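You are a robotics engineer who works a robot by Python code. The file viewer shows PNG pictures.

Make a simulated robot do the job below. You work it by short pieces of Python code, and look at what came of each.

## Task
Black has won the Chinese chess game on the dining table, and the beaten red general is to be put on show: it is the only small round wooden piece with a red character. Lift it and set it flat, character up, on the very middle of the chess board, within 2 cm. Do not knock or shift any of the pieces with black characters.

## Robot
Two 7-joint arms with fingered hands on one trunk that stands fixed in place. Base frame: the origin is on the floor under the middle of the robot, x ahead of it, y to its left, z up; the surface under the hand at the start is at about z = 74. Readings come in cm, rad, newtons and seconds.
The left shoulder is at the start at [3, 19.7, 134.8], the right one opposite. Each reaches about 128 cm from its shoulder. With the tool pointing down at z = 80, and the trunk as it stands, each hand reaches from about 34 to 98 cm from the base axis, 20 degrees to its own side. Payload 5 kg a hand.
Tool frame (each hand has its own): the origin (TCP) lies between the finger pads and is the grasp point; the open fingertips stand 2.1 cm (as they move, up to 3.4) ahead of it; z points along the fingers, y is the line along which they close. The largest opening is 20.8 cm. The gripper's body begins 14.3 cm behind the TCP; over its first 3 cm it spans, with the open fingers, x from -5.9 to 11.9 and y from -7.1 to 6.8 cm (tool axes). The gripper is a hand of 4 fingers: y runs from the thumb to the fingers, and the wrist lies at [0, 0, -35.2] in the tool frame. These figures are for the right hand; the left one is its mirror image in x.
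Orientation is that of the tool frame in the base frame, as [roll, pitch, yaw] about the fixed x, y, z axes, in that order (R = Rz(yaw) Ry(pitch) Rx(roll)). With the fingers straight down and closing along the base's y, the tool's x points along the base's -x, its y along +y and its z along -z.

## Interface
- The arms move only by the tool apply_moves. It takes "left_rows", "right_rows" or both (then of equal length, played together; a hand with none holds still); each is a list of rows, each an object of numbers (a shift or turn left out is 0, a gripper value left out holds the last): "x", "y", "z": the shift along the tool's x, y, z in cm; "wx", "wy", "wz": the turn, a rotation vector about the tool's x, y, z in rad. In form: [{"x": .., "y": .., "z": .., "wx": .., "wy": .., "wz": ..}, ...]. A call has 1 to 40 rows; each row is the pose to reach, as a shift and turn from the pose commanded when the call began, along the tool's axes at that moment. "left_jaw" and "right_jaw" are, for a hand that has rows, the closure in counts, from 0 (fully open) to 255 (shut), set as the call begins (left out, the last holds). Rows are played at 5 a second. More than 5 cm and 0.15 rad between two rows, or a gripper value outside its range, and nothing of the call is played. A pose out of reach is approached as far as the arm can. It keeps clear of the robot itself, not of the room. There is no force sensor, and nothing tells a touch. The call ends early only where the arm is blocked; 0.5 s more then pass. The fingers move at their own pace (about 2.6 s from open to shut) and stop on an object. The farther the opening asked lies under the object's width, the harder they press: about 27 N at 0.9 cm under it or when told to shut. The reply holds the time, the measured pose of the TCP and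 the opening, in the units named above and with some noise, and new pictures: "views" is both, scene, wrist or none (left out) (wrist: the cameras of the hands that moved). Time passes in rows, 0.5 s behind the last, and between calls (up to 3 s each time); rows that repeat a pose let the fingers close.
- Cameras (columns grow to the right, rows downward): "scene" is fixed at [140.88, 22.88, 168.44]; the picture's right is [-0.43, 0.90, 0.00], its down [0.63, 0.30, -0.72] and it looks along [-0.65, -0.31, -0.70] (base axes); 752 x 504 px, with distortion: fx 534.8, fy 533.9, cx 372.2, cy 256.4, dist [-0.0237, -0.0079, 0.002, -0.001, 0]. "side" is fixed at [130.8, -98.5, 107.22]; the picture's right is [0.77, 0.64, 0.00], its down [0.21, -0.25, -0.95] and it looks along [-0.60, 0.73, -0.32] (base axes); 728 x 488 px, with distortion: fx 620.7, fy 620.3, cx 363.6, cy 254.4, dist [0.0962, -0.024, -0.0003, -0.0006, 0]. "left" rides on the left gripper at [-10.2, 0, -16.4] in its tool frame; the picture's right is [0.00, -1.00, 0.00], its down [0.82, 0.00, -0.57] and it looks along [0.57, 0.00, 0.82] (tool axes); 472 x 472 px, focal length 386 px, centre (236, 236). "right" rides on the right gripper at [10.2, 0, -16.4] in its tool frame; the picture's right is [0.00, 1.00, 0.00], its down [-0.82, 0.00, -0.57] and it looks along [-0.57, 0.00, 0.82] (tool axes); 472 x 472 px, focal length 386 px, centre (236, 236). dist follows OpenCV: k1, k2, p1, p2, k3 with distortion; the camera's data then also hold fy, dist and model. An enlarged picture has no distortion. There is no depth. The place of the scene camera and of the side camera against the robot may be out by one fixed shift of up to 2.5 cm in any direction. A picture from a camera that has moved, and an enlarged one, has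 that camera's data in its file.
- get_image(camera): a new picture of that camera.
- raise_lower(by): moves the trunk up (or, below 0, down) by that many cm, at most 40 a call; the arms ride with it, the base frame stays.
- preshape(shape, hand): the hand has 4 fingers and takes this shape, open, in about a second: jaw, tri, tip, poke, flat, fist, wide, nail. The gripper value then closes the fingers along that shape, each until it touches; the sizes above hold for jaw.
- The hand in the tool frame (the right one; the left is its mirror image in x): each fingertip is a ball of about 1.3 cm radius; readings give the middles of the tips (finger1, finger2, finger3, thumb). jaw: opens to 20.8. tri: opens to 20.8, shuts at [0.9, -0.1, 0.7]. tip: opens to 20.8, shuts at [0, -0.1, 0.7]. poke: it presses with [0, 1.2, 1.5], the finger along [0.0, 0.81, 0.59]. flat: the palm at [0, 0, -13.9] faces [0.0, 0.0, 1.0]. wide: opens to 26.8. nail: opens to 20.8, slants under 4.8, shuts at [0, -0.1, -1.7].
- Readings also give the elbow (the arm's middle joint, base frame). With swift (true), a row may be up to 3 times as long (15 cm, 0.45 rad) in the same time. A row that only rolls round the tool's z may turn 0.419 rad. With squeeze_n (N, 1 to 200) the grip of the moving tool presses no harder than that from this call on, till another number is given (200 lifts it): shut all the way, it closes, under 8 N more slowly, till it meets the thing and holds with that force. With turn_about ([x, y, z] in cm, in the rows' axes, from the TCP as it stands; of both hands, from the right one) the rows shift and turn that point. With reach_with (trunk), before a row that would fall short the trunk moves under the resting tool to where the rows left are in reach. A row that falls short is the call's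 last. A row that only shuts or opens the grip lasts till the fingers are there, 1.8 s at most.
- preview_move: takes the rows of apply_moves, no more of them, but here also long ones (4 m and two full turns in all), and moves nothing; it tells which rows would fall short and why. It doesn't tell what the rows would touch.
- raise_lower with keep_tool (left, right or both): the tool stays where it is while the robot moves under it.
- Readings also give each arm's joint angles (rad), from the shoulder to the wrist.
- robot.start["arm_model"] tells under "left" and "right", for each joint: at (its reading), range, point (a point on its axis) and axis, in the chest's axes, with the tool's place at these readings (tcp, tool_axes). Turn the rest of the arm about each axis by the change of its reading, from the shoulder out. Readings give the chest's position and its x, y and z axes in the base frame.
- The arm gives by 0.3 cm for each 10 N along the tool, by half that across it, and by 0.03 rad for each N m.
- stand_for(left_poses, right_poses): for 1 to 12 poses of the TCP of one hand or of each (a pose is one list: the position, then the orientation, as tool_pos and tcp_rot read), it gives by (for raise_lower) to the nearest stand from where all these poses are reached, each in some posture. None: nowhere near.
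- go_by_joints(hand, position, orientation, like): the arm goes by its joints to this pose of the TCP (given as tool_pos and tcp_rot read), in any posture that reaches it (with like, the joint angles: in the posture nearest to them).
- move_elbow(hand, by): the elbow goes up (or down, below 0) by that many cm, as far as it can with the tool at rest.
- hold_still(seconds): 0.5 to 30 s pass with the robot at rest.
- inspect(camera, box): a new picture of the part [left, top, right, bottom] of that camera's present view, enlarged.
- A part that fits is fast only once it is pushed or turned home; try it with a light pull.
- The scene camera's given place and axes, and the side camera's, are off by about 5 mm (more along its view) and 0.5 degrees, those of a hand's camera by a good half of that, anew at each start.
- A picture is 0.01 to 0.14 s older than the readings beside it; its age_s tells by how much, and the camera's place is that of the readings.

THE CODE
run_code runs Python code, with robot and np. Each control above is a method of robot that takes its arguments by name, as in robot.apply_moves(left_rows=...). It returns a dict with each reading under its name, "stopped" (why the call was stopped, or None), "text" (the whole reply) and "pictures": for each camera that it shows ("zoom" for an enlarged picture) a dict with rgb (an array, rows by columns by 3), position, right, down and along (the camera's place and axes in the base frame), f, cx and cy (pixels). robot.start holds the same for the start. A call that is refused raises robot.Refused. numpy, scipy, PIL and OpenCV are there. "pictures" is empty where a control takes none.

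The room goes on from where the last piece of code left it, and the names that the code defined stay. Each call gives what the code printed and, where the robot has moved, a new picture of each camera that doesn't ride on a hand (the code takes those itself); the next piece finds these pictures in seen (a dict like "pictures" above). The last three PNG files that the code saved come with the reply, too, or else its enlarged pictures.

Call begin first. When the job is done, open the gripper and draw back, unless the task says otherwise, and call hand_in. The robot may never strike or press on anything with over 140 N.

Request:
begin()

```text
The code runs in /workdir/runs/start0.
time_s: 0.0
left_tool_pos: [53.56, 44.78, 91.99]
left_tcp_rot: [-3.141, -0.002, 3.141]
left_grip_width: 20.79
left_shape: jaw
left_fingertips: [[-3.69, 11.65, 0.83], [-0.01, 11.71, 0.82], [3.74, 11.69, 0.75], [0.01, -12.0, 0.66]]
left_joint angles: [0.227, 0.609, -0.312, 2.014, -0.347, 0.4, 1.41]
left_elbow: [32.52, 40.07, 166.33]
right_tool_pos: [60.84, -42.07, 99.21]
right_tcp_rot: [3.14, -0.002, 3.141]
right_grip_width: 20.79
right_shape: jaw
right_fingertips: [[3.68, 11.62, 1.0], [0.04, 11.54, 0.87], [-3.81, 11.58, 0.95], [0.07, -11.85, 0.68]]
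right_joint angles: [0.258, 0.56, -0.12, 1.871, -0.454, 0.635, -1.571]
right_elbow: [31.02, -40.02, 168.2]
trunk travel left (down, up): [-20.0, 29.0]
chest position: [0.49, 0.06, 134.58]
chest axes: [[1.0, 0.0004, -0.0037], [-0.0004, 1.0, -0.0001], [0.0037, 0.0001, 1.0]]
at 0 s; pictures: scene, side
```

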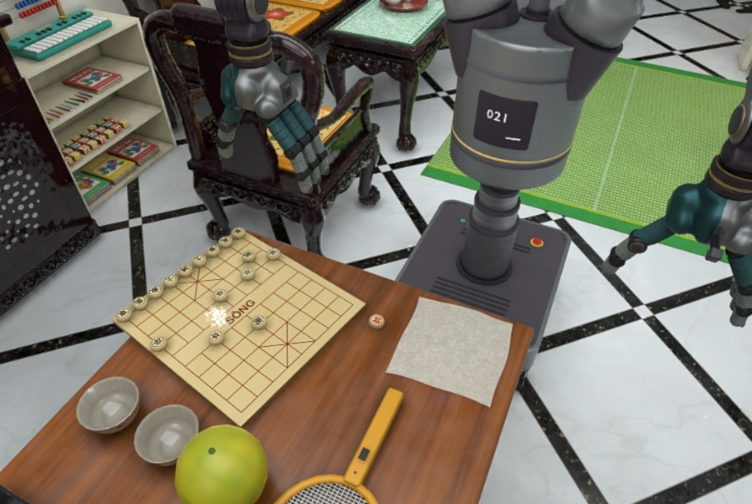

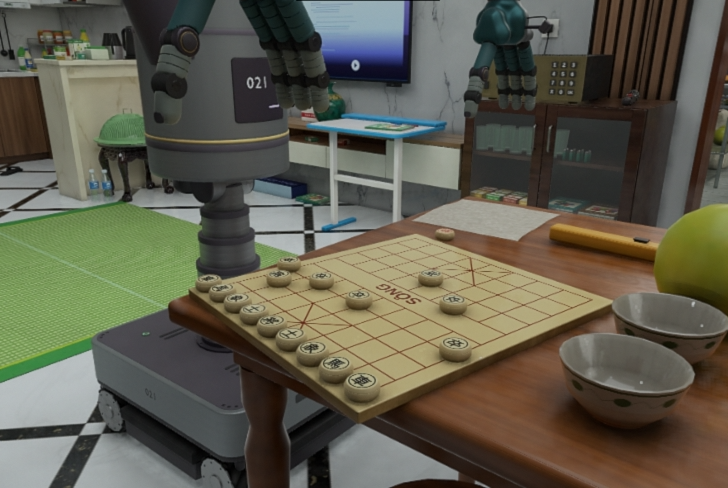

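```python
from PIL import Image
import cv2
print(robot.start.keys())
print(robot.start['arm_model'])
print({k:{kk:vv for kk,vv in v.items() if kk!='rgb'} for k,v in robot.start['pictures'].items()})
def sv(p,name):
    Image.fromarray(np.array(p['rgb'],dtype=np.uint8)).save(name)
r=robot.inspect(camera='scene',box=[100,210,400,440]); z1=r['pictures']['zoom']; sv(z1,'a.png')
print({kk:vv for kk,vv in z1.items() if kk!='rgb'}, z1['rgb'].shape)
r=robot.inspect(camera='scene',box=[346,296,406,346]); z2=r['pictures']['zoom']; sv(z2,'b.png')
r=robot.get_image(camera='right'); p=r['pictures']['right']; sv(p,'c.png')
print({kk:vv for kk,vv in p.items() if kk!='rgb'})
```

```text
dict_keys(['stopped', 'text', 'time_s', 'left_tool_pos', 'left_tcp_rot', 'left_grip_width', 'left_shape', 'left_fingertips', 'left_joint angles', 'left_elbow', 'right_tool_pos', 'right_tcp_rot', 'right_grip_width', 'right_shape', 'right_fingertips', 'right_joint angles', 'right_elbow', 'trunk travel left (down, up)', 'chest position', 'chest axes', 'pictures', 'arm_model'])
{'left': {'at': [0.22619, 0.60842, -0.31241, 2.01394, -0.34715, 0.39951, 1.41058], 'range': [[-2.25147, 2.25147], [-1.46608, 2.05949], [-2.56563, 2.56563], [0.03491, 2.56563], [-2.86234, 2.86234], [-2.00713, 2.00713], [-3.00197, 3.00197]], 'point': [[2.56, 13.57, -16.54], [2.5, 19.67, 0.18], [10.45, 25.43, 10.65], [32.01, 40.0, 32.17], [40.96, 42.92, 20.78], [52.67, 44.79, -6.81], [52.71, 44.79, -13.81]], 'axis': [[-0.0035, 0.3428, 0.9394], [-0.223, 0.9155, -0.3349], [-0.5543, -0.4017, -0.729], [-0.4586, 0.8783, -0.1352], [-0.3899, -0.0621, 0.9188], [-0.1595, 0.9872, -0.0009], [-0.0064, -0.0001, 1.0]], 'slides': [False, False, False, False, False, False, False], 'tcp': [52.89, 44.79, -42.02], 'tool_axes': [[-1.0, 0.0, -0.0064], [0.0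, 1.0, 0.0001], [0.0064, 0.0001, -1.0]]}, 'right': {'at': [0.25761, 0.56025, -0.1199, 1.87187, -0.45309, 0.63495, -1.57027], 'range': [[-2.25147, 2.25147], [-1.46608, 2.05949], [-2.56563, 2.56563], [0.03491, 2.56563], [-2.86234, 2.86234], [-2.00713, 2.00713], [-3.00197, 3.00197]], 'point': [[2.56, -13.6, -16.54], [2.5, -19.71, 0.18], [9.83, -25.7, 10.96], [30.33, -40.25, 33.51], [41.89, -42.12, 24.5], [59.85, -42.1, 0.44], [59.9, -42.1, -6.56]], 'axis': [[0.0035, 0.343, -0.9393], [0.2536, 0.9083, 0.3326], [0.511, -0.4178, 0.7512], [0.3501, 0.8993, 0.262], [0.5982, 0.0006, -0.8013], [-0.0008, 1.0, 0.0002], [0.0063, 0.0002, -1.0]], 'slides': [False, False, False, False, False, False, False], 'tcp': [60.08, -42.1, -34.78], 'tool_axes': [[-1.0, -0.0003, -0.0063], [-0.0003, 1.0, 0.0002], [0.0063, 0.0002, -1.0]]}}
{'scene': {'position': array([140.88,  22.88, 168.44]), 'right': array([-0.428 ,  0.9038,  0.    ]), 'down': array([ 0.6294,  0.2981, -0.7176]), 'along': array([-0.6486, -0.3072, -0.6964]), 'f': 534.8, 'cx': 372.2, 'cy': 256.4, 'fy': 533.9, 'dist': array([-0.0237, -0.0079,  0.002 , -0.001 ,  0.    ]), 'model': 'radial', 'age_s': 0.092}, 'right': {'position': array([ 50.56, -42.02, 115.61]), 'right': array([ 0.0036,  1.    , -0.0011]), 'down': array([ 0.8208, -0.0023,  0.5712]), 'along': array([ 0.5712, -0.0029, -0.8208]), 'f': 385.7, 'cx': 236.0, 'cy': 236.0, 'age_s': 0.048}, 'left': {'position': array([ 63.64,  45.05, 108.51]), 'right': array([ 4.e-03, -1.e+00, -6.e-04]), 'down': array([-0.8192, -0.0036,  0.5734]), 'along': array([-0.5734, -0.0018, -0.8192]), 'f': 385.7, 'cx': 236.0, 'cy': 236.0, 'age_s': 0.04}, 'side': {'position': array([130.8 , -98.5 , 107.22]), 'right': array([0.7697, 0.6384, 0.    ]), 'down': array([ 0.2063, -0.2488, -0.9463]), 'along': array([-0.6041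,  0.7284, -0.3232]), 'f': 620.7, 'cx': 363.6, 'cy': 254.4, 'fy': 620.3, 'dist': array([ 0.0962, -0.024 , -0.0003, -0.0006,  0.    ]), 'model': 'radial', 'age_s': 0.067}}
{'position': array([140.88,  22.88, 168.44]), 'right': array([-0.428 ,  0.9038,  0.    ]), 'down': array([ 0.6294,  0.2981, -0.7176]), 'along': array([-0.6486, -0.3072, -0.6964]), 'f': 1160.4, 'cx': 643.0, 'cy': 101.9, 'age_s': 0.092} (503, 752, 3)
{'position': array([ 50.56, -42.02, 115.61]), 'right': array([ 0.0036,  1.    , -0.0011]), 'down': array([ 0.8208, -0.0023,  0.5712]), 'along': array([ 0.5712, -0.0029, -0.8208]), 'f': 385.7, 'cx': 236.0, 'cy': 236.0, 'age_s': 0.048}
at 0 s; pictures: a.png, b.png, c.png
```

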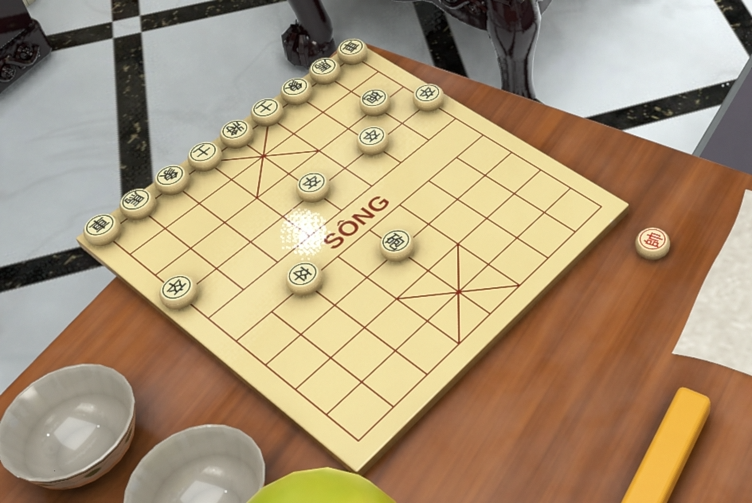

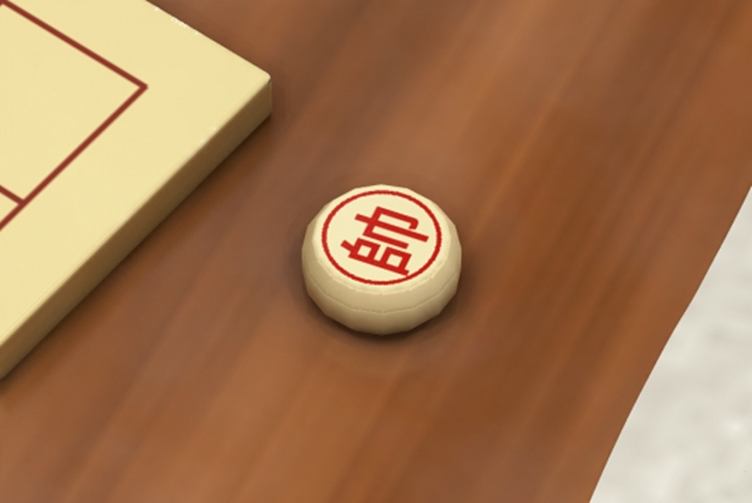

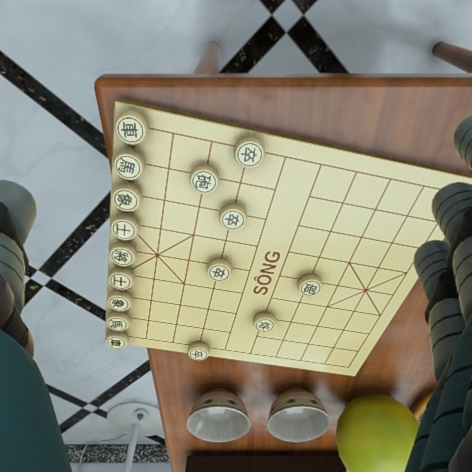

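```python
r=robot.inspect(camera='side',box=[180,210,630,430]); z3=r['pictures']['zoom']; sv(z3,'a.png')
r=robot.inspect(camera='side',box=[400,210,490,265]); z4=r['pictures']['zoom']; sv(z4,'b.png')
r=robot.inspect(camera='right',box=[90,70,472,400]); z5=r['pictures']['zoom']; sv(z5,'c.png')
for z in (z3,z4,z5): print({kk:vv for kk,vv in z.items() if kk!='rgb'}, z['rgb'].shape)
```

```text
{'position': array([130.8 , -98.5 , 107.22]), 'right': array([0.7697, 0.6384, 0.    ]), 'down': array([ 0.2063, -0.2488, -0.9463]), 'along': array([-0.6041,  0.7284, -0.3232]), 'f': 1017.3, 'cx': 298.1, 'cy': 136.0, 'age_s': 0.067} (485, 728, 3)
{'position': array([130.8 , -98.5 , 107.22]), 'right': array([0.7697, 0.6384, 0.    ]), 'down': array([ 0.2063, -0.2488, -0.9463]), 'along': array([-0.6041,  0.7284, -0.3232]), 'f': 5046.2, 'cx': -296.1, 'cy': 379.9, 'age_s': 0.067} (485, 728, 3)
{'position': array([ 50.56, -42.02, 115.61]), 'right': array([ 0.0036,  1.    , -0.0011]), 'down': array([ 0.8208, -0.0023,  0.5712]), 'along': array([ 0.5712, -0.0029, -0.8208]), 'f': 476.6, 'cx': 180.4, 'cy': 237.2, 'age_s': 0.048} (472, 472, 3)
at 0 s; pictures: a.png, b.png, c.png
```

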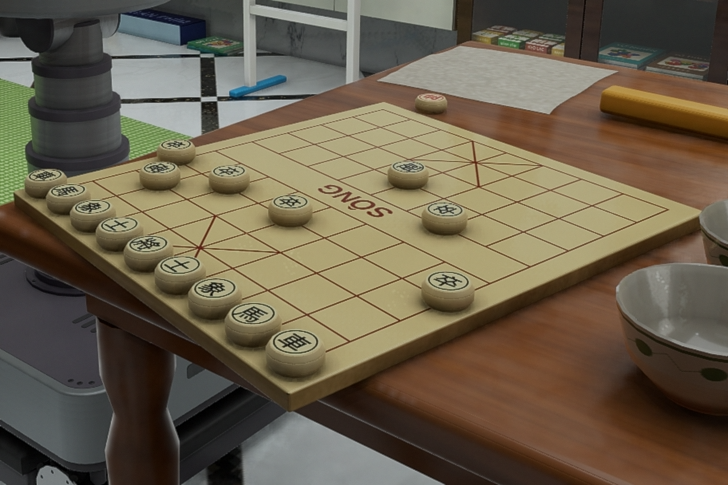

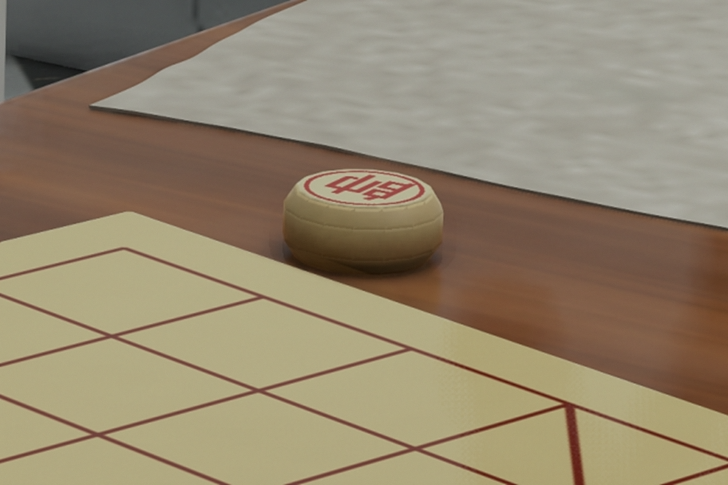

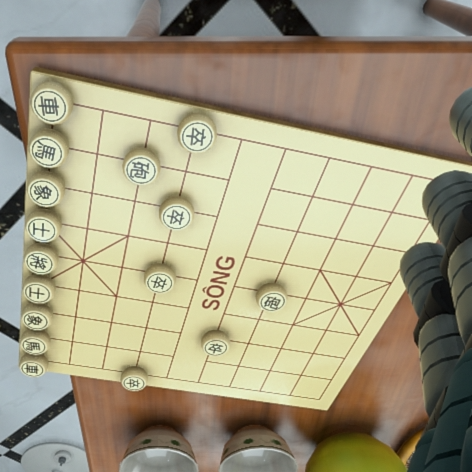

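```python
def ray(p,u,v):
    if 'dist' in p:
        K=np.array([[p['f'],0,p['cx']],[0,p['fy'],p['cy']],[0,0,1]])
        x,y=cv2.undistortPoints(np.array([[[u,v]]],float),K,np.array(p['dist']))[0,0]
    else:
        x=(u-p['cx'])/p['f']; y=(v-p['cy'])/p['f']
    d=np.array(p['along'])+x*np.array(p['right'])+y*np.array(p['down'])
    return np.array(p['position'],float),d/np.linalg.norm(d)
def onz(p,u,v,z):
    o,d=ray(p,u,v); return o+d*(z-o[2])/d[2]
def tri(obs):
    A=np.zeros((3,3));b=np.zeros(3);rs=[ray(*o) for o in obs]
    for o,d in rs:
        M=np.eye(3)-np.outer(d,d);A+=M;b+=M@o
    x=np.linalg.solve(A,b)
    return x,[round(float(np.linalg.norm(np.cross(x-o,d))),2) for o,d in rs]
def proj(p,X):
    d=np.array(X)-p['position']; z=d@p['along']
    return np.array([p['cx']+p['f']*(d@p['right'])/z,p['cy']+p['f']*(d@p['down'])/z])
np.set_printoptions(precision=2,suppress=True)
pts={
'cA(black,near robot)':[(z1,362,42),(z3,14,194),(z5,31,70)],
'cB(black,far)':[(z1,77,238),(z3,288,393),(z5,20,374)],
'cC(red,far)':[(z1,359,471),(z3,703,211),(z5,327,410)],
'cD(red,near)':[(z1,628,204),(z3,384,102)],
'palace_b':[(z1,263,156),(z3,201,248),(z5,83,260)],
'palace_r':[(z1,459,292),(z3,476,162),(z5,341,304)],
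'red':[(z2,382,237),(z4,364,187)],
'p_center':[(z1,313,183),(z3,290,203),(z5,159,282)],
'cannon':[(z1,397,241),(z3,408,168),(z5,271,301)],
'p_riv':[(z1,303,274),(z3,444,210),(z5,215,347)],
'p3':[(z1,372,136),(z3,229,172),(z5,176,216)],
}
for k,v in pts.items():
    print(k,*tri(v), tri(v[:2]), [onz(*o,75.2) for o in v])
```

```text
cA(black,near robot) [ 61.18 -53.24  75.86] [1.18, 1.2, 1.06] (array([ 60.62, -52.58,  75.43]), [0.97, 0.97]) [array([ 59.22, -53.69,  75.2 ]), array([ 62.26, -53.  ,  75.2 ]), array([ 61.73, -54.51,  75.2 ])]
cB(black,far) [ 98.51 -61.7   76.1 ] [0.94, 0.99, 0.71] (array([ 98.31, -61.2 ,  75.74]), [0.85, 0.85]) [array([ 97.16, -62.3 ,  75.2 ]), array([ 98.93, -60.96,  75.2 ]), array([100.15, -62.96,  75.2 ])]
cC(red,far) [107.33 -21.26  75.55] [1.13, 0.8, 0.9] (array([107.2 , -20.41,  75.65]), [0.76, 0.76]) [array([106.23, -20.84,  75.2 ]), array([107.78, -19.94,  75.2 ]), array([107.81, -22.02,  75.2 ])]
cD(red,near) [ 70.44 -12.29  75.94] [0.93, 0.93] (array([ 70.44, -12.29,  75.94]), [0.93, 0.93]) [array([ 68.74, -13.05,  75.2 ]), array([ 70.84, -11.68,  75.2 ])]
palace_b [ 81.19 -51.6   75.93] [0.88, 1.25, 0.8] (array([ 81.28, -51.  ,  75.98]), [0.96, 0.96]) [array([ 79.67, -52.4 ,  75.2 ]), array([ 81.74, -50.54,  75.2 ]), array([ 81.62, -52.58,  75.2 ])]
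palace_r [ 87.69 -23.09  75.72] [1.14, 0.98, 0.9] (array([ 87.59, -22.35,  75.92]), [0.89, 0.89]) [array([ 86.17, -23.13,  75.2 ]), array([ 88.01, -21.66,  75.2 ]), array([ 88.04, -23.82,  75.2 ])]
red [73.66 -7.98 76.08] [0.9, 0.9] (array([73.66, -7.98, 76.08]), [0.9, 0.9]) [array([71.93, -8.68, 75.2 ]), array([73.76, -6.86, 75.2 ])]
p_center [ 83.   -43.53  77.28] [0.98, 1.14, 0.89] (array([ 82.95, -42.8 ,  77.3 ]), [0.9, 0.9]) [array([ 80.57, -44.99,  75.2 ]), array([ 81.25, -39.79,  75.2 ]), array([ 84.71, -44.55,  75.2 ])]
cannon [ 85.82 -31.38  77.17] [1.15, 1.06, 0.97] (array([ 85.7 , -30.54,  77.29]), [0.9, 0.9]) [array([ 83.39, -32.3 ,  75.2 ]), array([ 84.13, -26.88,  75.2 ]), array([ 87.56, -31.88,  75.2 ])]
p_riv [ 93.06 -37.31  77.21] [1.0, 1.05, 0.85] (array([ 93.03, -36.54,  77.32]), [0.85, 0.85]) [array([ 90.96, -38.42,  75.2 ]), array([ 91.7 , -33.01,  75.2 ]), array([ 95.15, -37.96,  75.2 ])]
p3 [ 74.78 -41.7   77.37] [0.99, 1.18, 0.87] (array([ 74.75, -41.03,  77.42]), [0.95, 0.95]) [array([ 71.99, -43.33,  75.2 ]), array([ 72.53, -37.79,  75.2 ]), array([ 76.09, -42.59,  75.2 ])]
at 0 s; pictures: none, as the robot has not moved
```

```python
from scipy.spatial.transform import Rotation as Rot
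def Rm(rpy): return Rot.from_euler('xyz',rpy).as_matrix()
def Rdown(az):  # tool y has azimuth az (deg), z down
    a=np.radians(az); y=np.array([np.cos(a),np.sin(a),0]); z=np.array([0,0,-1.]); return np.c_[np.cross(y,z),y,z]
def show(r):
    print('t',r['time_s'],'stopped',r['stopped'],'pos',r['right_tool_pos'],'rot',r['right_tcp_rot'],'w',r['right_grip_width'],r['right_shape'])
    print('  tips',r['right_fingertips'],'q',r['right_joint angles'],'elbow',r['right_elbow'])
cmdP=np.array(robot.start['right_tool_pos'],float); cmdR=Rm(robot.start['right_tcp_rot'])
def rows_to(P,R,step=3.0,astep=0.12,extra=0):
    d=cmdR.T@(np.array(P,float)-cmdP); w=Rot.from_matrix(cmdR.T@R).as_rotvec()
    n=int(max(1,np.ceil(np.linalg.norm(d)/step),np.ceil(np.linalg.norm(w)/astep)))
    rows=[dict(zip(['x','y','z','wx','wy','wz'],map(float,np.r_[d,w]*(i/n)))) for i in range(1,n+1)]
    return rows+[rows[-1]]*extra
def go(P,R=None,step=3.0,astep=0.12,extra=0,**kw):
    global cmdP,cmdR
    R=cmdR if R is None else R
    r=robot.apply_moves(right_rows=rows_to(P,R,step,astep,extra),**kw)
    cmdP=np.array(P,float);cmdR=R
    show(r); return r
r=robot.preshape(shape='tip',hand='right'); show(r); print(r['text'])
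Rg=Rdown(-12.8)
print(robot.preview_move(right_rows=rows_to([84.5,-38,99],Rg))['text'])
print(robot.stand_for(right_poses=[[84.5,-38,77]+list(Rot.from_matrix(Rg).as_euler('xyz')),[73.5,-8.5,76]+list(Rot.from_matrix(Rg).as_euler('xyz')),[84.5,-38,99]+list(Rot.from_matrix(Rg).as_euler('xyz'))])['text'])
```

```text
t 0.9 stopped None pos [60.79, -42.08, 99.18] rot [3.14, -0.002, 3.141] w 20.79 tip
  tips [[3.76, 16.18, -1.66], [0.04, 11.54, 0.87], [-3.73, 16.06, -1.73], [0.02, -12.0, 0.64]] q [0.258, 0.56, -0.119, 1.871, -0.452, 0.635, -1.571] elbow [31.02, -40.02, 168.2]
time_s: 0.9
left_tool_pos: [53.57, 44.75, 92.03]
left_tcp_rot: [-3.141, -0.002, 3.141]
left_grip_width: 20.79
left_shape: jaw
left_fingertips: [[-3.69, 11.65, 0.83], [-0.01, 11.71, 0.82], [3.74, 11.69, 0.75], [0.01, -12.0, 0.66]]
left_joint angles: [0.225, 0.607, -0.312, 2.014, -0.347, 0.401, 1.41]
left_elbow: [32.37, 40.21, 166.85]
right_tool_pos: [60.79, -42.08, 99.18]
right_tcp_rot: [3.14, -0.002, 3.141]
right_grip_width: 20.79
right_shape: tip
right_fingertips: [[3.76, 16.18, -1.66], [0.04, 11.54, 0.87], [-3.73, 16.06, -1.73], [0.02, -12.0, 0.64]]
right_joint angles: [0.258, 0.56, -0.119, 1.871, -0.452, 0.635, -1.571]
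right_elbow: [31.02, -40.02, 168.2]
trunk travel left (down, up): [-20.0, 29.0]
chest position: [0.49, 0.05, 134.58]
chest axes: [[1.0, 0.0, -0.0037], [0.0, 1.0, -0.0001], [0.0037, 0.0001, 1.0]]
every row is in reach
right fingertips at the last pose, as now bent (base frame): [[100.9, -37.9, 100.9], [95.7, -40.6, 98.3], [99.3, -45.2, 100.9], [72.7, -35.3, 98.6]]
by: -10.0
at 1 s; pictures: scene, side
```

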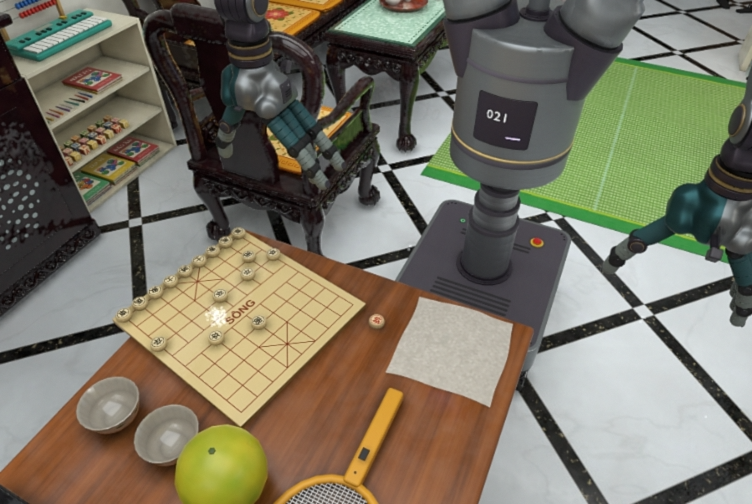

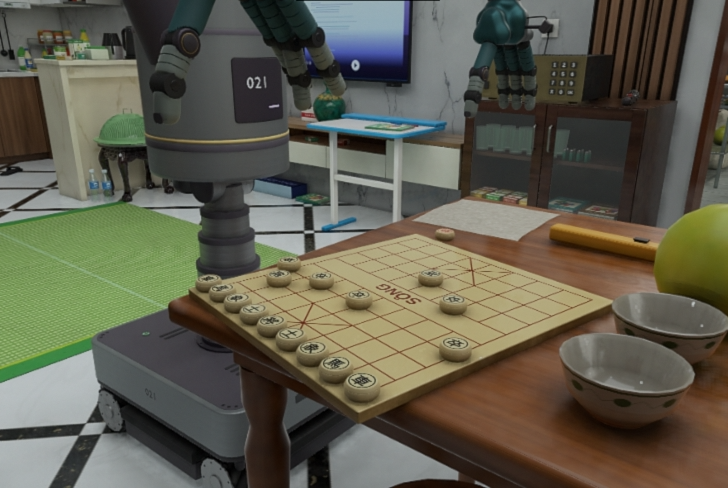

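```python
r=robot.raise_lower(by=-10,keep_tool='both'); show(r); print(r['left_tool_pos'],r['chest position'])
cmdP=np.array(r['right_tool_pos'],float); cmdR=Rm(r['right_tcp_rot'])
pv=robot.preview_move(right_rows=rows_to([84.5,-38,96],Rg)); print(pv['text'])
if 'every row is in reach' in pv['text']:
    r=go([84.5,-38,96],Rg,extra=2,right_jaw=180,views='wrist')
    w1=robot.get_image(camera='right')['pictures']['right']; sv(w1,'a.png')
```

```text
t 3.1 stopped None pos [60.83, -42.08, 99.26] rot [3.14, -0.002, 3.141] w 20.79 tip
  tips [[3.78, 16.33, -2.03], [0.04, 11.54, 0.87], [-3.72, 16.34, -1.98], [0.01, -11.98, 0.61]] q [0.227, 0.419, -0.087, 1.847, -0.415, 0.813, -1.599] elbow [26.02, -39.39, 162.28]
[53.55, 44.77, 91.99] [0.37, 0.02, 124.7]
every row is in reach
right fingertips at the last pose, as now bent (base frame): [[101.2, -38.0, 98.2], [95.7, -40.5, 95.3], [99.6, -45.2, 98.2], [72.8, -35.4, 95.5]]
t 7.7 stopped None pos [84.32, -38.02, 96.13] rot [3.141, 0.0, 1.347] w 6.19 tip
  tips [[3.7, 16.3, -1.82], [-0.1, 4.34, 0.79], [-3.71, 16.31, -1.83], [-0.01, -4.61, 0.62]] q [-0.019, 0.922, -0.401, 1.1, -0.026, 1.077, 0.016] elbow [43.5, -29.15, 148.63]
at 8 s; pictures: scene, side, a.png
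```

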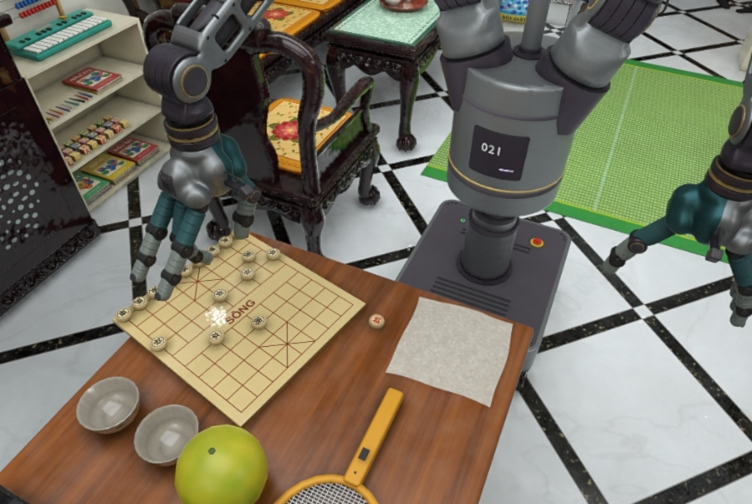

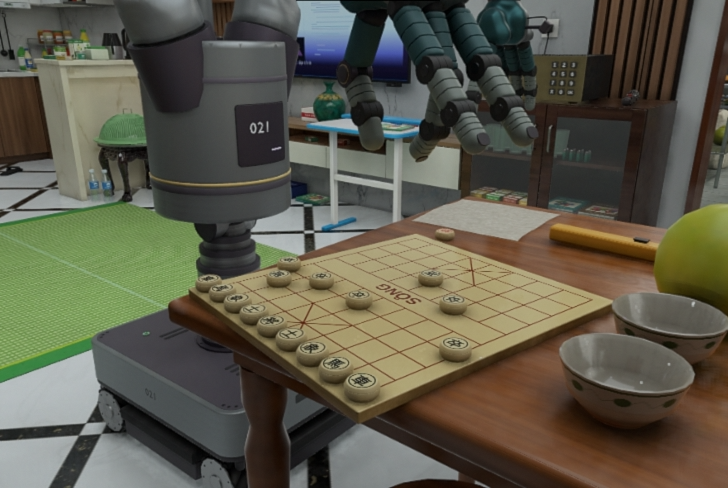

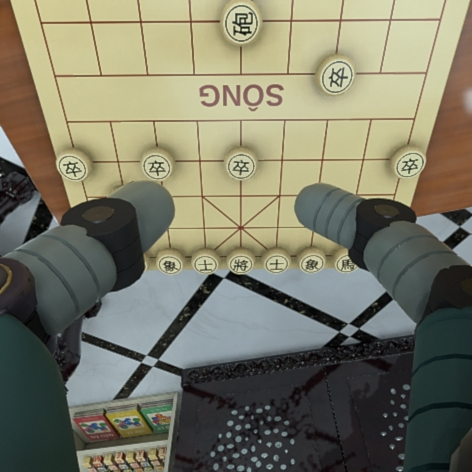

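```python
def pic(): return robot.get_image(camera='right')['pictures']['right']
def big(p,name,s=2):
    im=np.array(p['rgb'],dtype=np.uint8); Image.fromarray(cv2.resize(im,None,fx=s,fy=s,interpolation=cv2.INTER_CUBIC)).save(name)
r=go([86.5,-24,96],extra=3); w2=pic(); big(w2,'a.png')
r=go([76,4,96],extra=3); w3=pic(); big(w3,'b.png')
r=go([73.5,-8.5,88],extra=3); w4=pic(); big(w4,'c.png')
```

```text
t 9.6 stopped None pos [86.4, -24.07, 95.96] rot [3.141, 0.0, 1.347] w 6.19 tip
  tips [[3.7, 16.3, -1.82], [-0.1, 4.34, 0.79], [-3.71, 16.31, -1.83], [-0.01, -4.61, 0.62]] q [-0.171, 0.983, -0.393, 1.093, -0.03, 1.079, 0.187] elbow [44.7, -22.14, 148.71]
t 12.6 stopped None pos [75.87, 3.89, 96.02] rot [3.141, 0.002, 1.347] w 6.19 tip
  tips [[3.7, 16.3, -1.82], [-0.1, 4.34, 0.79], [-3.71, 16.31, -1.83], [-0.01, -4.61, 0.62]] q [-0.569, 0.969, -0.403, 1.389, -0.007, 0.93, 0.543] elbow [39.02, -7.81, 154.43]
t 14.5 stopped None pos [73.28, -8.46, 88.25] rot [3.141, 0.0, 1.345] w 6.19 tip
  tips [[3.7, 16.3, -1.82], [-0.1, 4.34, 0.79], [-3.71, 16.31, -1.83], [-0.01, -4.61, 0.62]] q [-0.421, 0.925, -0.408, 1.592, -0.033, 0.717, 0.405] elbow [40.76, -14.36, 154.12]
at 15 s; pictures: scene, side, a.png, b.png, c.png
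```

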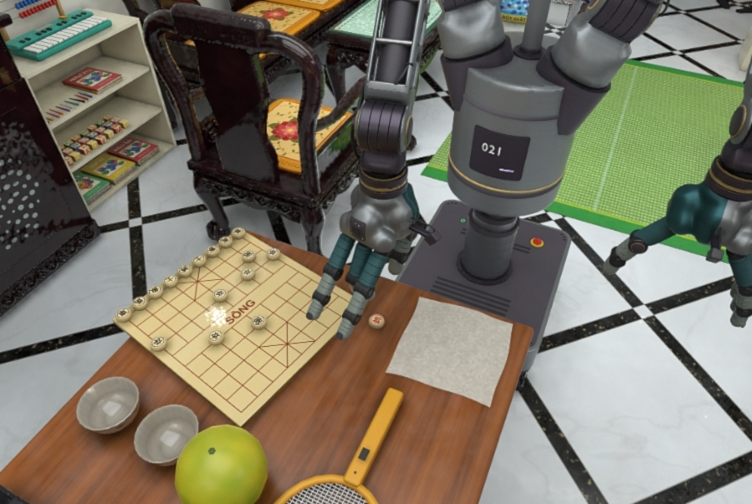

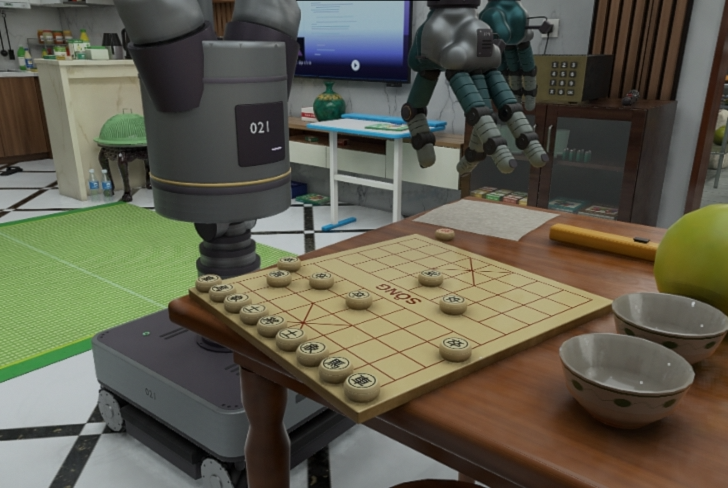

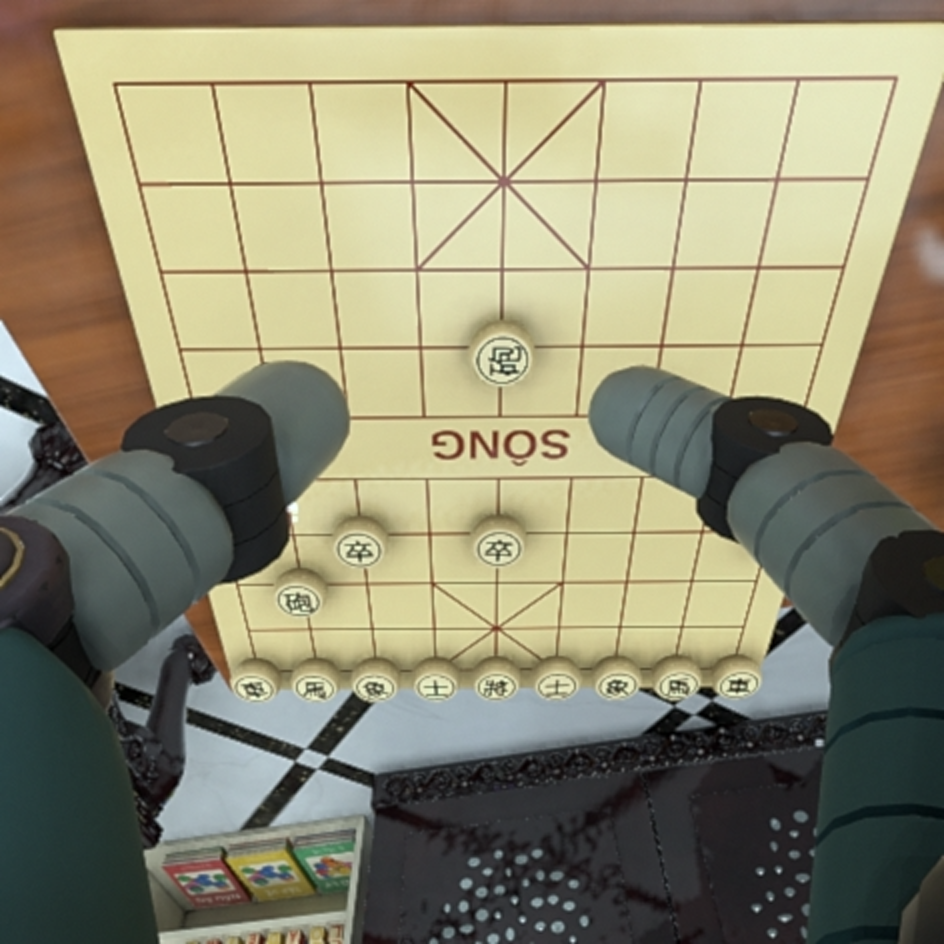

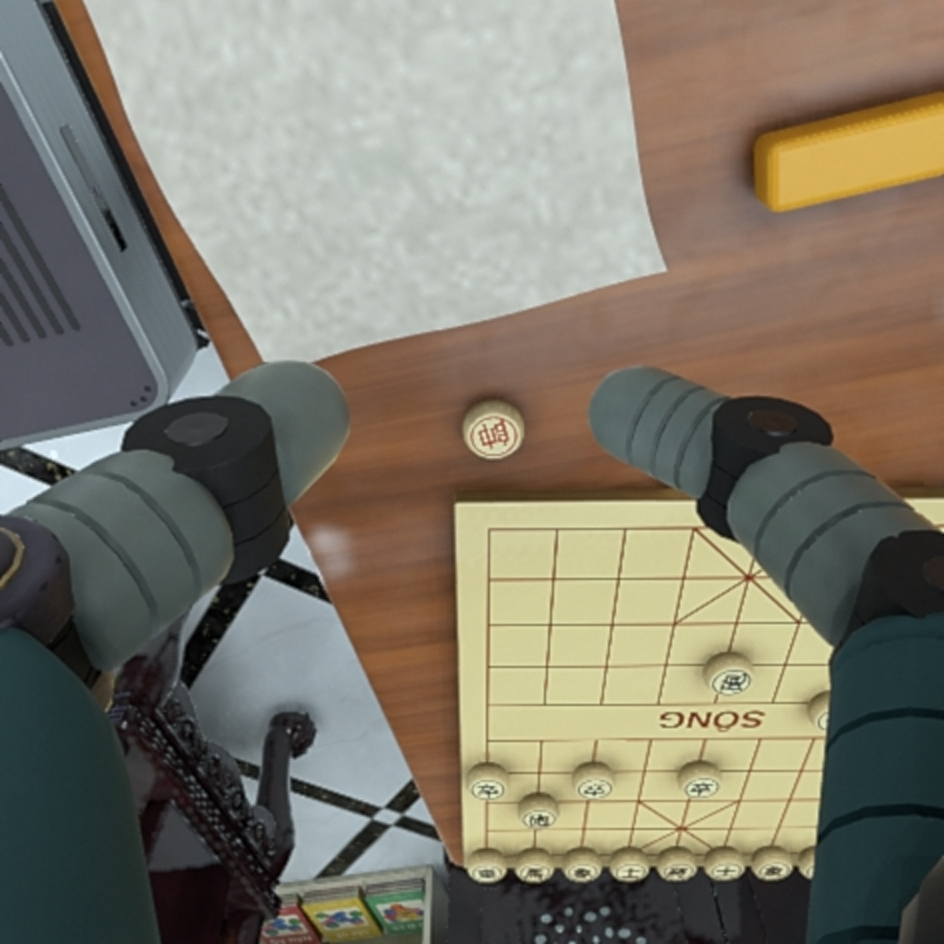

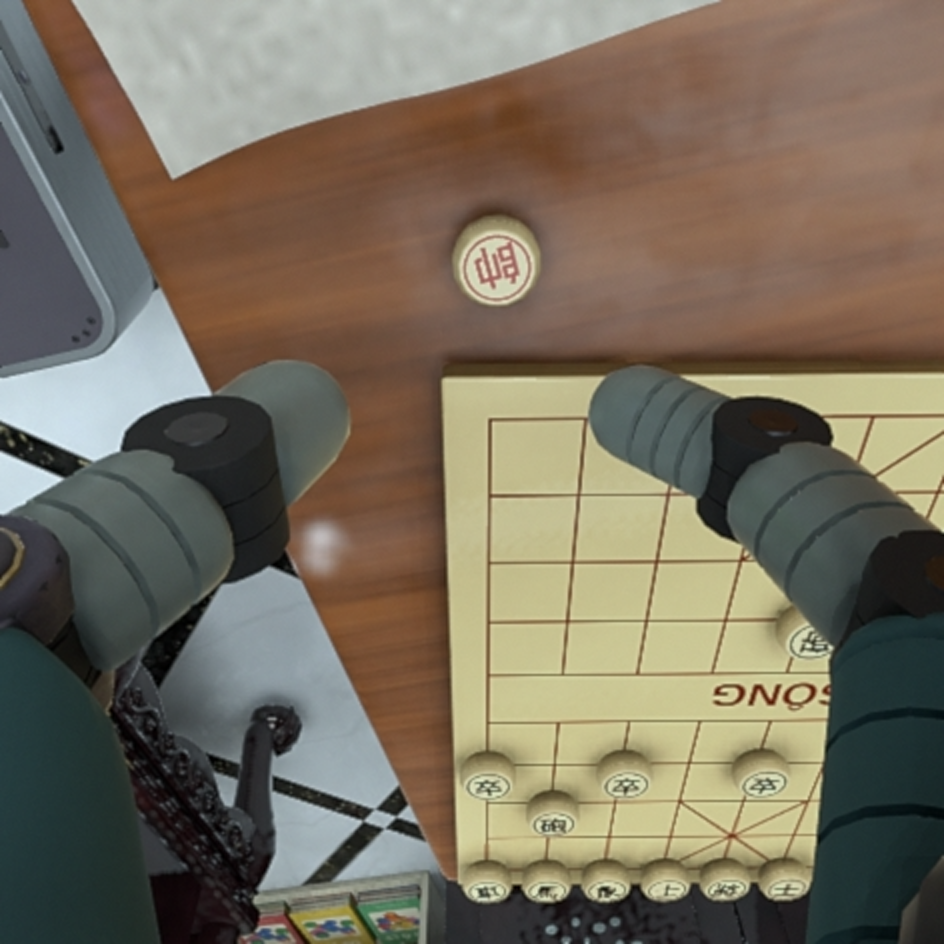

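```python
def h(p,u,v): return (p,u/2-0.25,v/2-0.25)
pts={
'red':[h(w3,493.5,435),h(w4,496.5,268)],
'cD':[h(w2,55,30),h(w3,455,503),h(w4,442,378)],
'gridD':[h(w2,116,84),h(w3,490,529),h(w4,490,419)],
'pal_r':[h(w2,504,181),h(w3,749,577),(z5,341,304)],
'pal_b':[h(w2,496,628),h(w3,681,829),h(w4,732,835),(w1,240.5,227.5),(z5,83,260)],
'cannon':[h(w2,502,360),h(w3,731,681),(w1,241,22),(z5,271,301)],
'pc':[h(w2,498,549),h(w3,701,786),h(w4,764,783),(w1,240,166),(z5,159,282)],
'priv':[(w1,338,77),(z5,215,347)],
'pfar':[(w1,410,165),(z5,133,382)],
}
T={}
for k,v in pts.items():
    T[k],e=tri(v); print(k,T[k],e)
print('centre',(T['pal_r']+T['pal_b'])/2)
for zb in (75.2,75.5,75.8):
    print(zb,(onz(*h(w2,504,181),zb)+onz(*h(w2,496,628),zb))/2, (onz(w1,241,74.5,zb)+onz(w1,241,120.5,zb))/2,(onz(z5,341,304,zb)+onz(z5,83,260,zb))/2)
X=T['red']; 
for p,wd in ((w3,62/2),(w4,88/2)):
    print('diam',wd*((X-[0,0,0.8]-p['position'])@p['along'])/p['f'])
print('board thickness', onz(z2,271,76,75.9), z2['f'])
print(tri([h(w3,666,270),(robot.start['pictures']['scene'],387,372)]))
```

```text
red [74.05 -8.99 75.76] [0.05, 0.05]
cD [ 70.8  -13.34  75.38] [0.13, 0.13, 0.01]
gridD [ 72.38 -15.75  75.45] [0.08, 0.08, 0.01]
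pal_r [ 87.91 -23.71  75.22] [0.19, 0.12, 0.17]
pal_b [ 81.44 -52.4   75.24] [0.13, 0.25, 0.06, 0.18, 0.2]
cannon [ 86.12 -31.94  76.63] [0.15, 0.2, 0.29, 0.32]
pc [ 83.28 -44.25  76.66] [0.11, 0.16, 0.06, 0.17, 0.25]
priv [ 93.73 -37.98  76.4 ] [0.13, 0.13]
pfar [100.18 -48.17  76.36] [0.12, 0.12]
centre [ 84.67 -38.05  75.23]
75.2 [ 84.67 -37.88  75.2 ] [ 84.84 -38.    75.2 ] [ 84.83 -38.2   75.2 ]
75.5 [ 84.7  -37.69  75.5 ] [ 84.86 -37.92  75.5 ] [ 84.58 -38.23  75.5 ]
75.8 [ 84.73 -37.5   75.8 ] [ 84.87 -37.84  75.8 ] [ 84.32 -38.26  75.8 ]
diam 3.5293018060581036
diam 3.4672647881150453
board thickness [ 69.3  -12.69  75.9 ] 5378.4
(array([84.18, -0.92, 76.52]), [0.32, 0.32])
at 15 s; pictures: none, as the robot has not moved
```

```python
for j in (200,215):
    r=go(cmdP,extra=3,right_jaw=j)
wa=pic(); big(wa,'a.png')
r=robot.preshape(shape='nail',hand='right'); show(r)
for j in (190,200,215):
    r=go(cmdP,extra=8,right_jaw=j)
wb=pic(); big(wb,'b.png')
sv(robot.inspect(camera='side',box=[380,90,560,250])['pictures']['zoom'],'c.png')
```

```text
t 16.2 stopped None pos [73.28, -8.48, 88.24] rot [3.141, 0.0, 1.345] w 4.46 tip
  tips [[3.63, 16.4, -2.09], [-0.02, 3.54, 0.81], [-3.68, 16.39, -1.96], [0.02, -3.67, 0.59]] q [-0.421, 0.925, -0.41, 1.592, -0.033, 0.717, 0.407] elbow [40.76, -14.36, 154.12]
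t 17.9 stopped None pos [73.28, -8.48, 88.24] rot [3.141, 0.0, 1.345] w 3.2 tip
  tips [[3.65, 15.55, -1.17], [-0.01, 2.96, 0.94], [-3.71, 15.58, -1.18], [-0.06, -3.14, 0.48]] q [-0.421, 0.925, -0.41, 1.592, -0.033, 0.717, 0.407] elbow [40.61, -14.38, 154.09]
t 18.8 stopped None pos [73.28, -8.48, 88.24] rot [3.141, 0.0, 1.345] w 19.66 nail
  tips [[3.74, 16.4, -1.98], [0.0, 11.51, 0.88], [-3.73, 15.82, -1.36], [-0.04, -11.66, 0.67]] q [-0.421, 0.925, -0.41, 1.592, -0.033, 0.717, 0.407] elbow [40.85, -14.84, 153.91]
t 23.7 stopped None pos [73.28, -8.48, 88.24] rot [3.141, 0.0, 1.345] w 5.38 nail
  tips [[3.74, 16.4, -1.98], [0.06, 3.95, -1.07], [-3.73, 16.29, -1.8], [-0.01, -4.22, -1.19]] q [-0.421, 0.925, -0.41, 1.592, -0.033, 0.717, 0.407] elbow [41.17, -14.45, 153.88]
t 26.3 stopped None pos [73.28, -8.48, 88.24] rot [3.141, 0.0, 1.345] w 4.49 nail
  tips [[3.75, 16.04, -1.65], [-0.05, 3.44, -1.61], [-3.61, 15.86, -1.59], [-0.03, -3.78, -1.76]] q [-0.421, 0.925, -0.41, 1.592, -0.033, 0.717, 0.407] elbow [40.41, -14.34, 153.91]
t 28.9 stopped None pos [73.28, -8.48, 88.24] rot [3.141, 0.0, 1.345] w 3.23 nail
  tips [[3.69, 16.56, -1.93], [0.02, 2.77, -1.67], [-3.71, 16.39, -2.09], [0.0, -3.18, -1.93]] q [-0.421, 0.925, -0.41, 1.592, -0.033, 0.717, 0.407] elbow [40.41, -14.34, 153.91]
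at 29 s; pictures: scene, side, a.png, b.png, c.png
```

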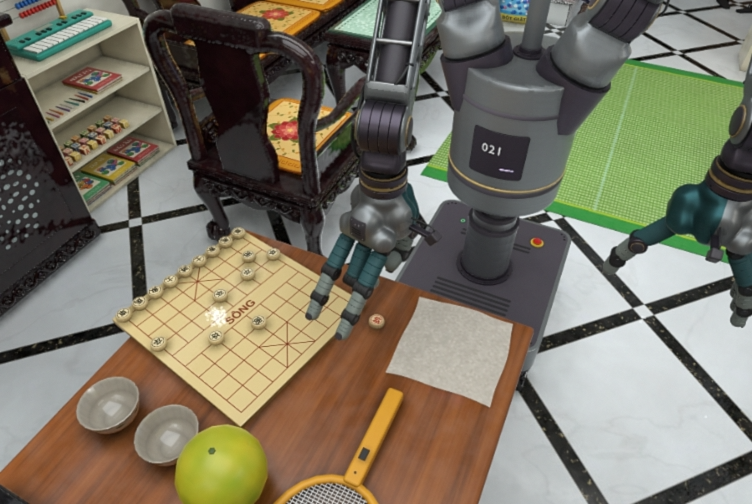

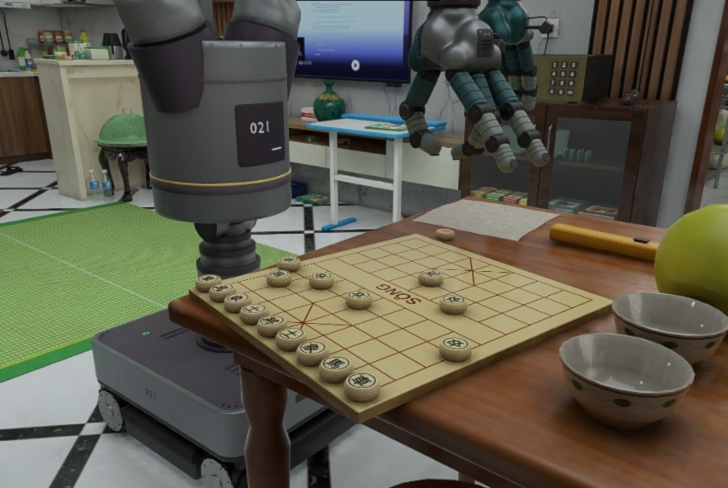

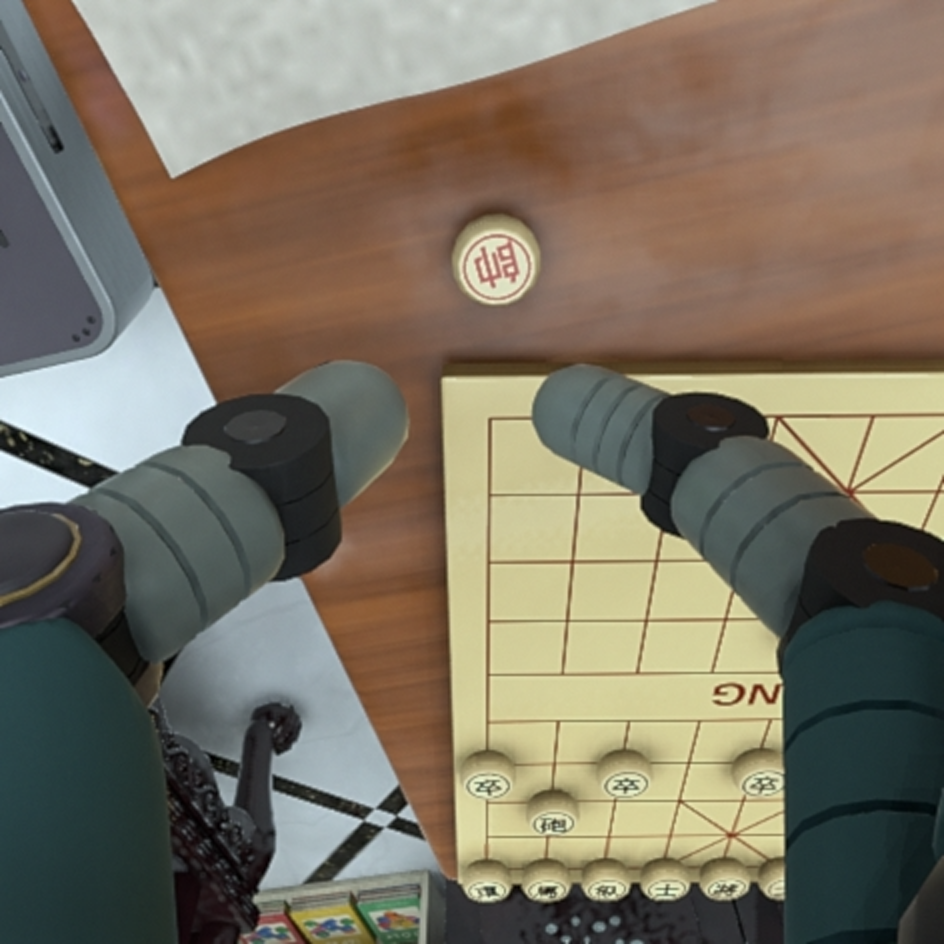

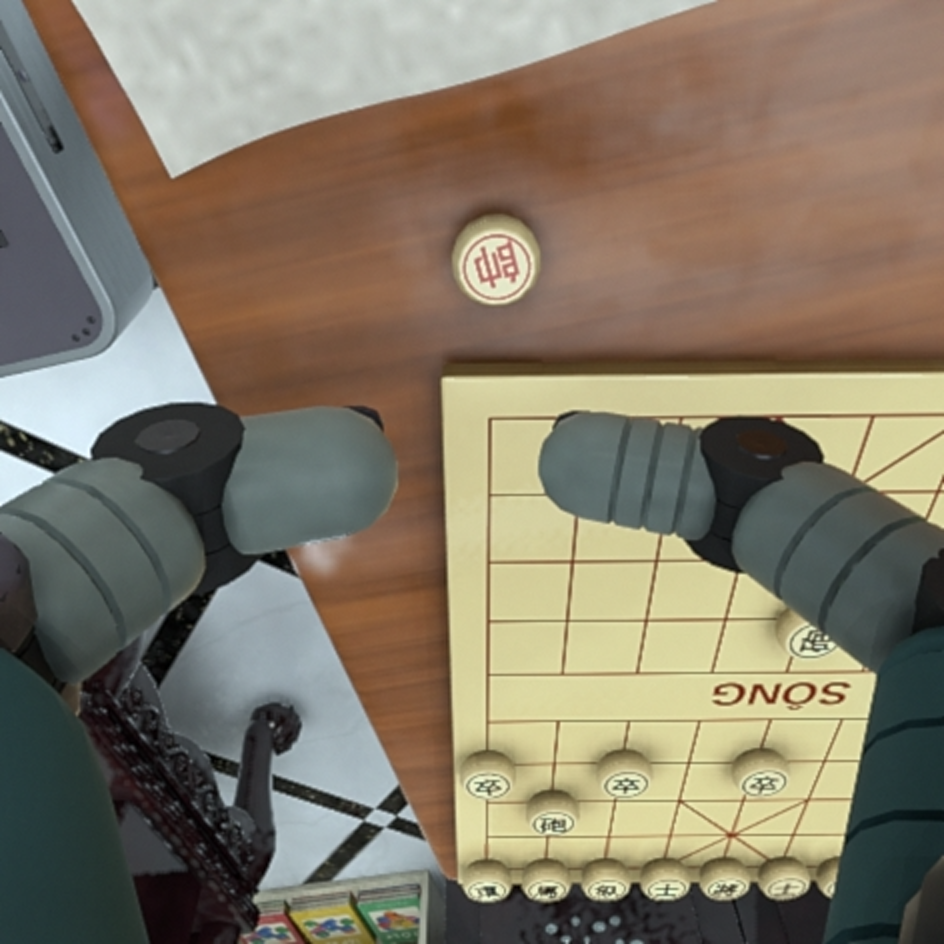

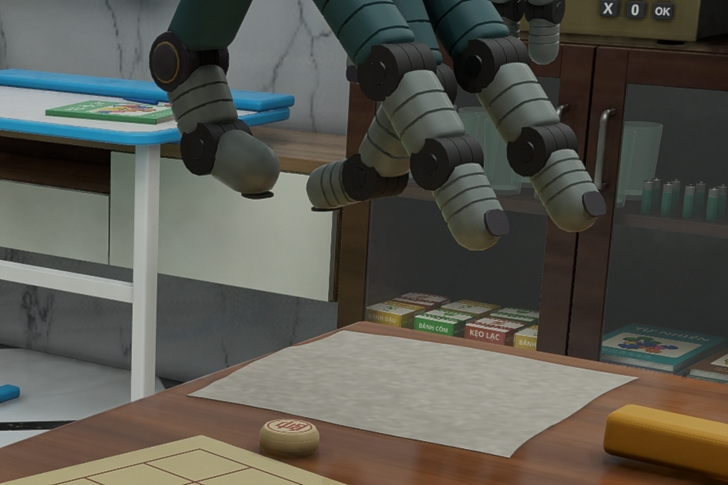

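```python
r=robot.preshape(shape='tip',hand='right'); show(r)
r=go([74.2,-9.0,86],extra=10,right_jaw=190)
r=go([74.2,-9.0,79.5],step=1.5,extra=3)
w5=pic(); big(w5,'a.png')
zs=robot.inspect(camera='side',box=[400,170,520,260])['pictures']['zoom']; sv(zs,'b.png')
print(proj(w5,T['red'])*2)
```

```text
t 29.8 stopped None pos [73.28, -8.48, 88.24] rot [3.141, 0.0, 1.345] w 19.58 tip
  tips [[3.82, 16.4, -2.03], [-0.02, 11.6, 0.85], [-3.71, 16.39, -2.09], [-0.01, -11.13, 0.76]] q [-0.421, 0.925, -0.41, 1.592, -0.033, 0.717, 0.407] elbow [40.72, -14.36, 153.92]
t 32.6 stopped None pos [73.99, -9.0, 86.11] rot [3.14, 0.0, 1.346] w 5.89 tip
  tips [[3.82, 16.4, -2.03], [0.02, 4.0, 0.75], [-3.76, 16.39, -1.91], [0.03, -4.76, 0.59]] q [-0.396, 0.96, -0.403, 1.567, -0.031, 0.703, 0.396] elbow [41.86, -14.43, 152.61]
t 34.6 stopped None pos [74.03, -9.05, 79.68] rot [3.14, 0.0, 1.346] w 5.39 tip
  tips [[3.72, 16.3, -1.84], [-0.02, 3.94, 0.78], [-3.76, 16.39, -1.91], [-0.03, -4.13, 0.51]] q [-0.353, 1.052, -0.386, 1.545, -0.024, 0.625, 0.389] elbow [44.34, -13.78, 148.22]
[469.56 359.94]
at 35 s; pictures: scene, side, a.png, b.png
```

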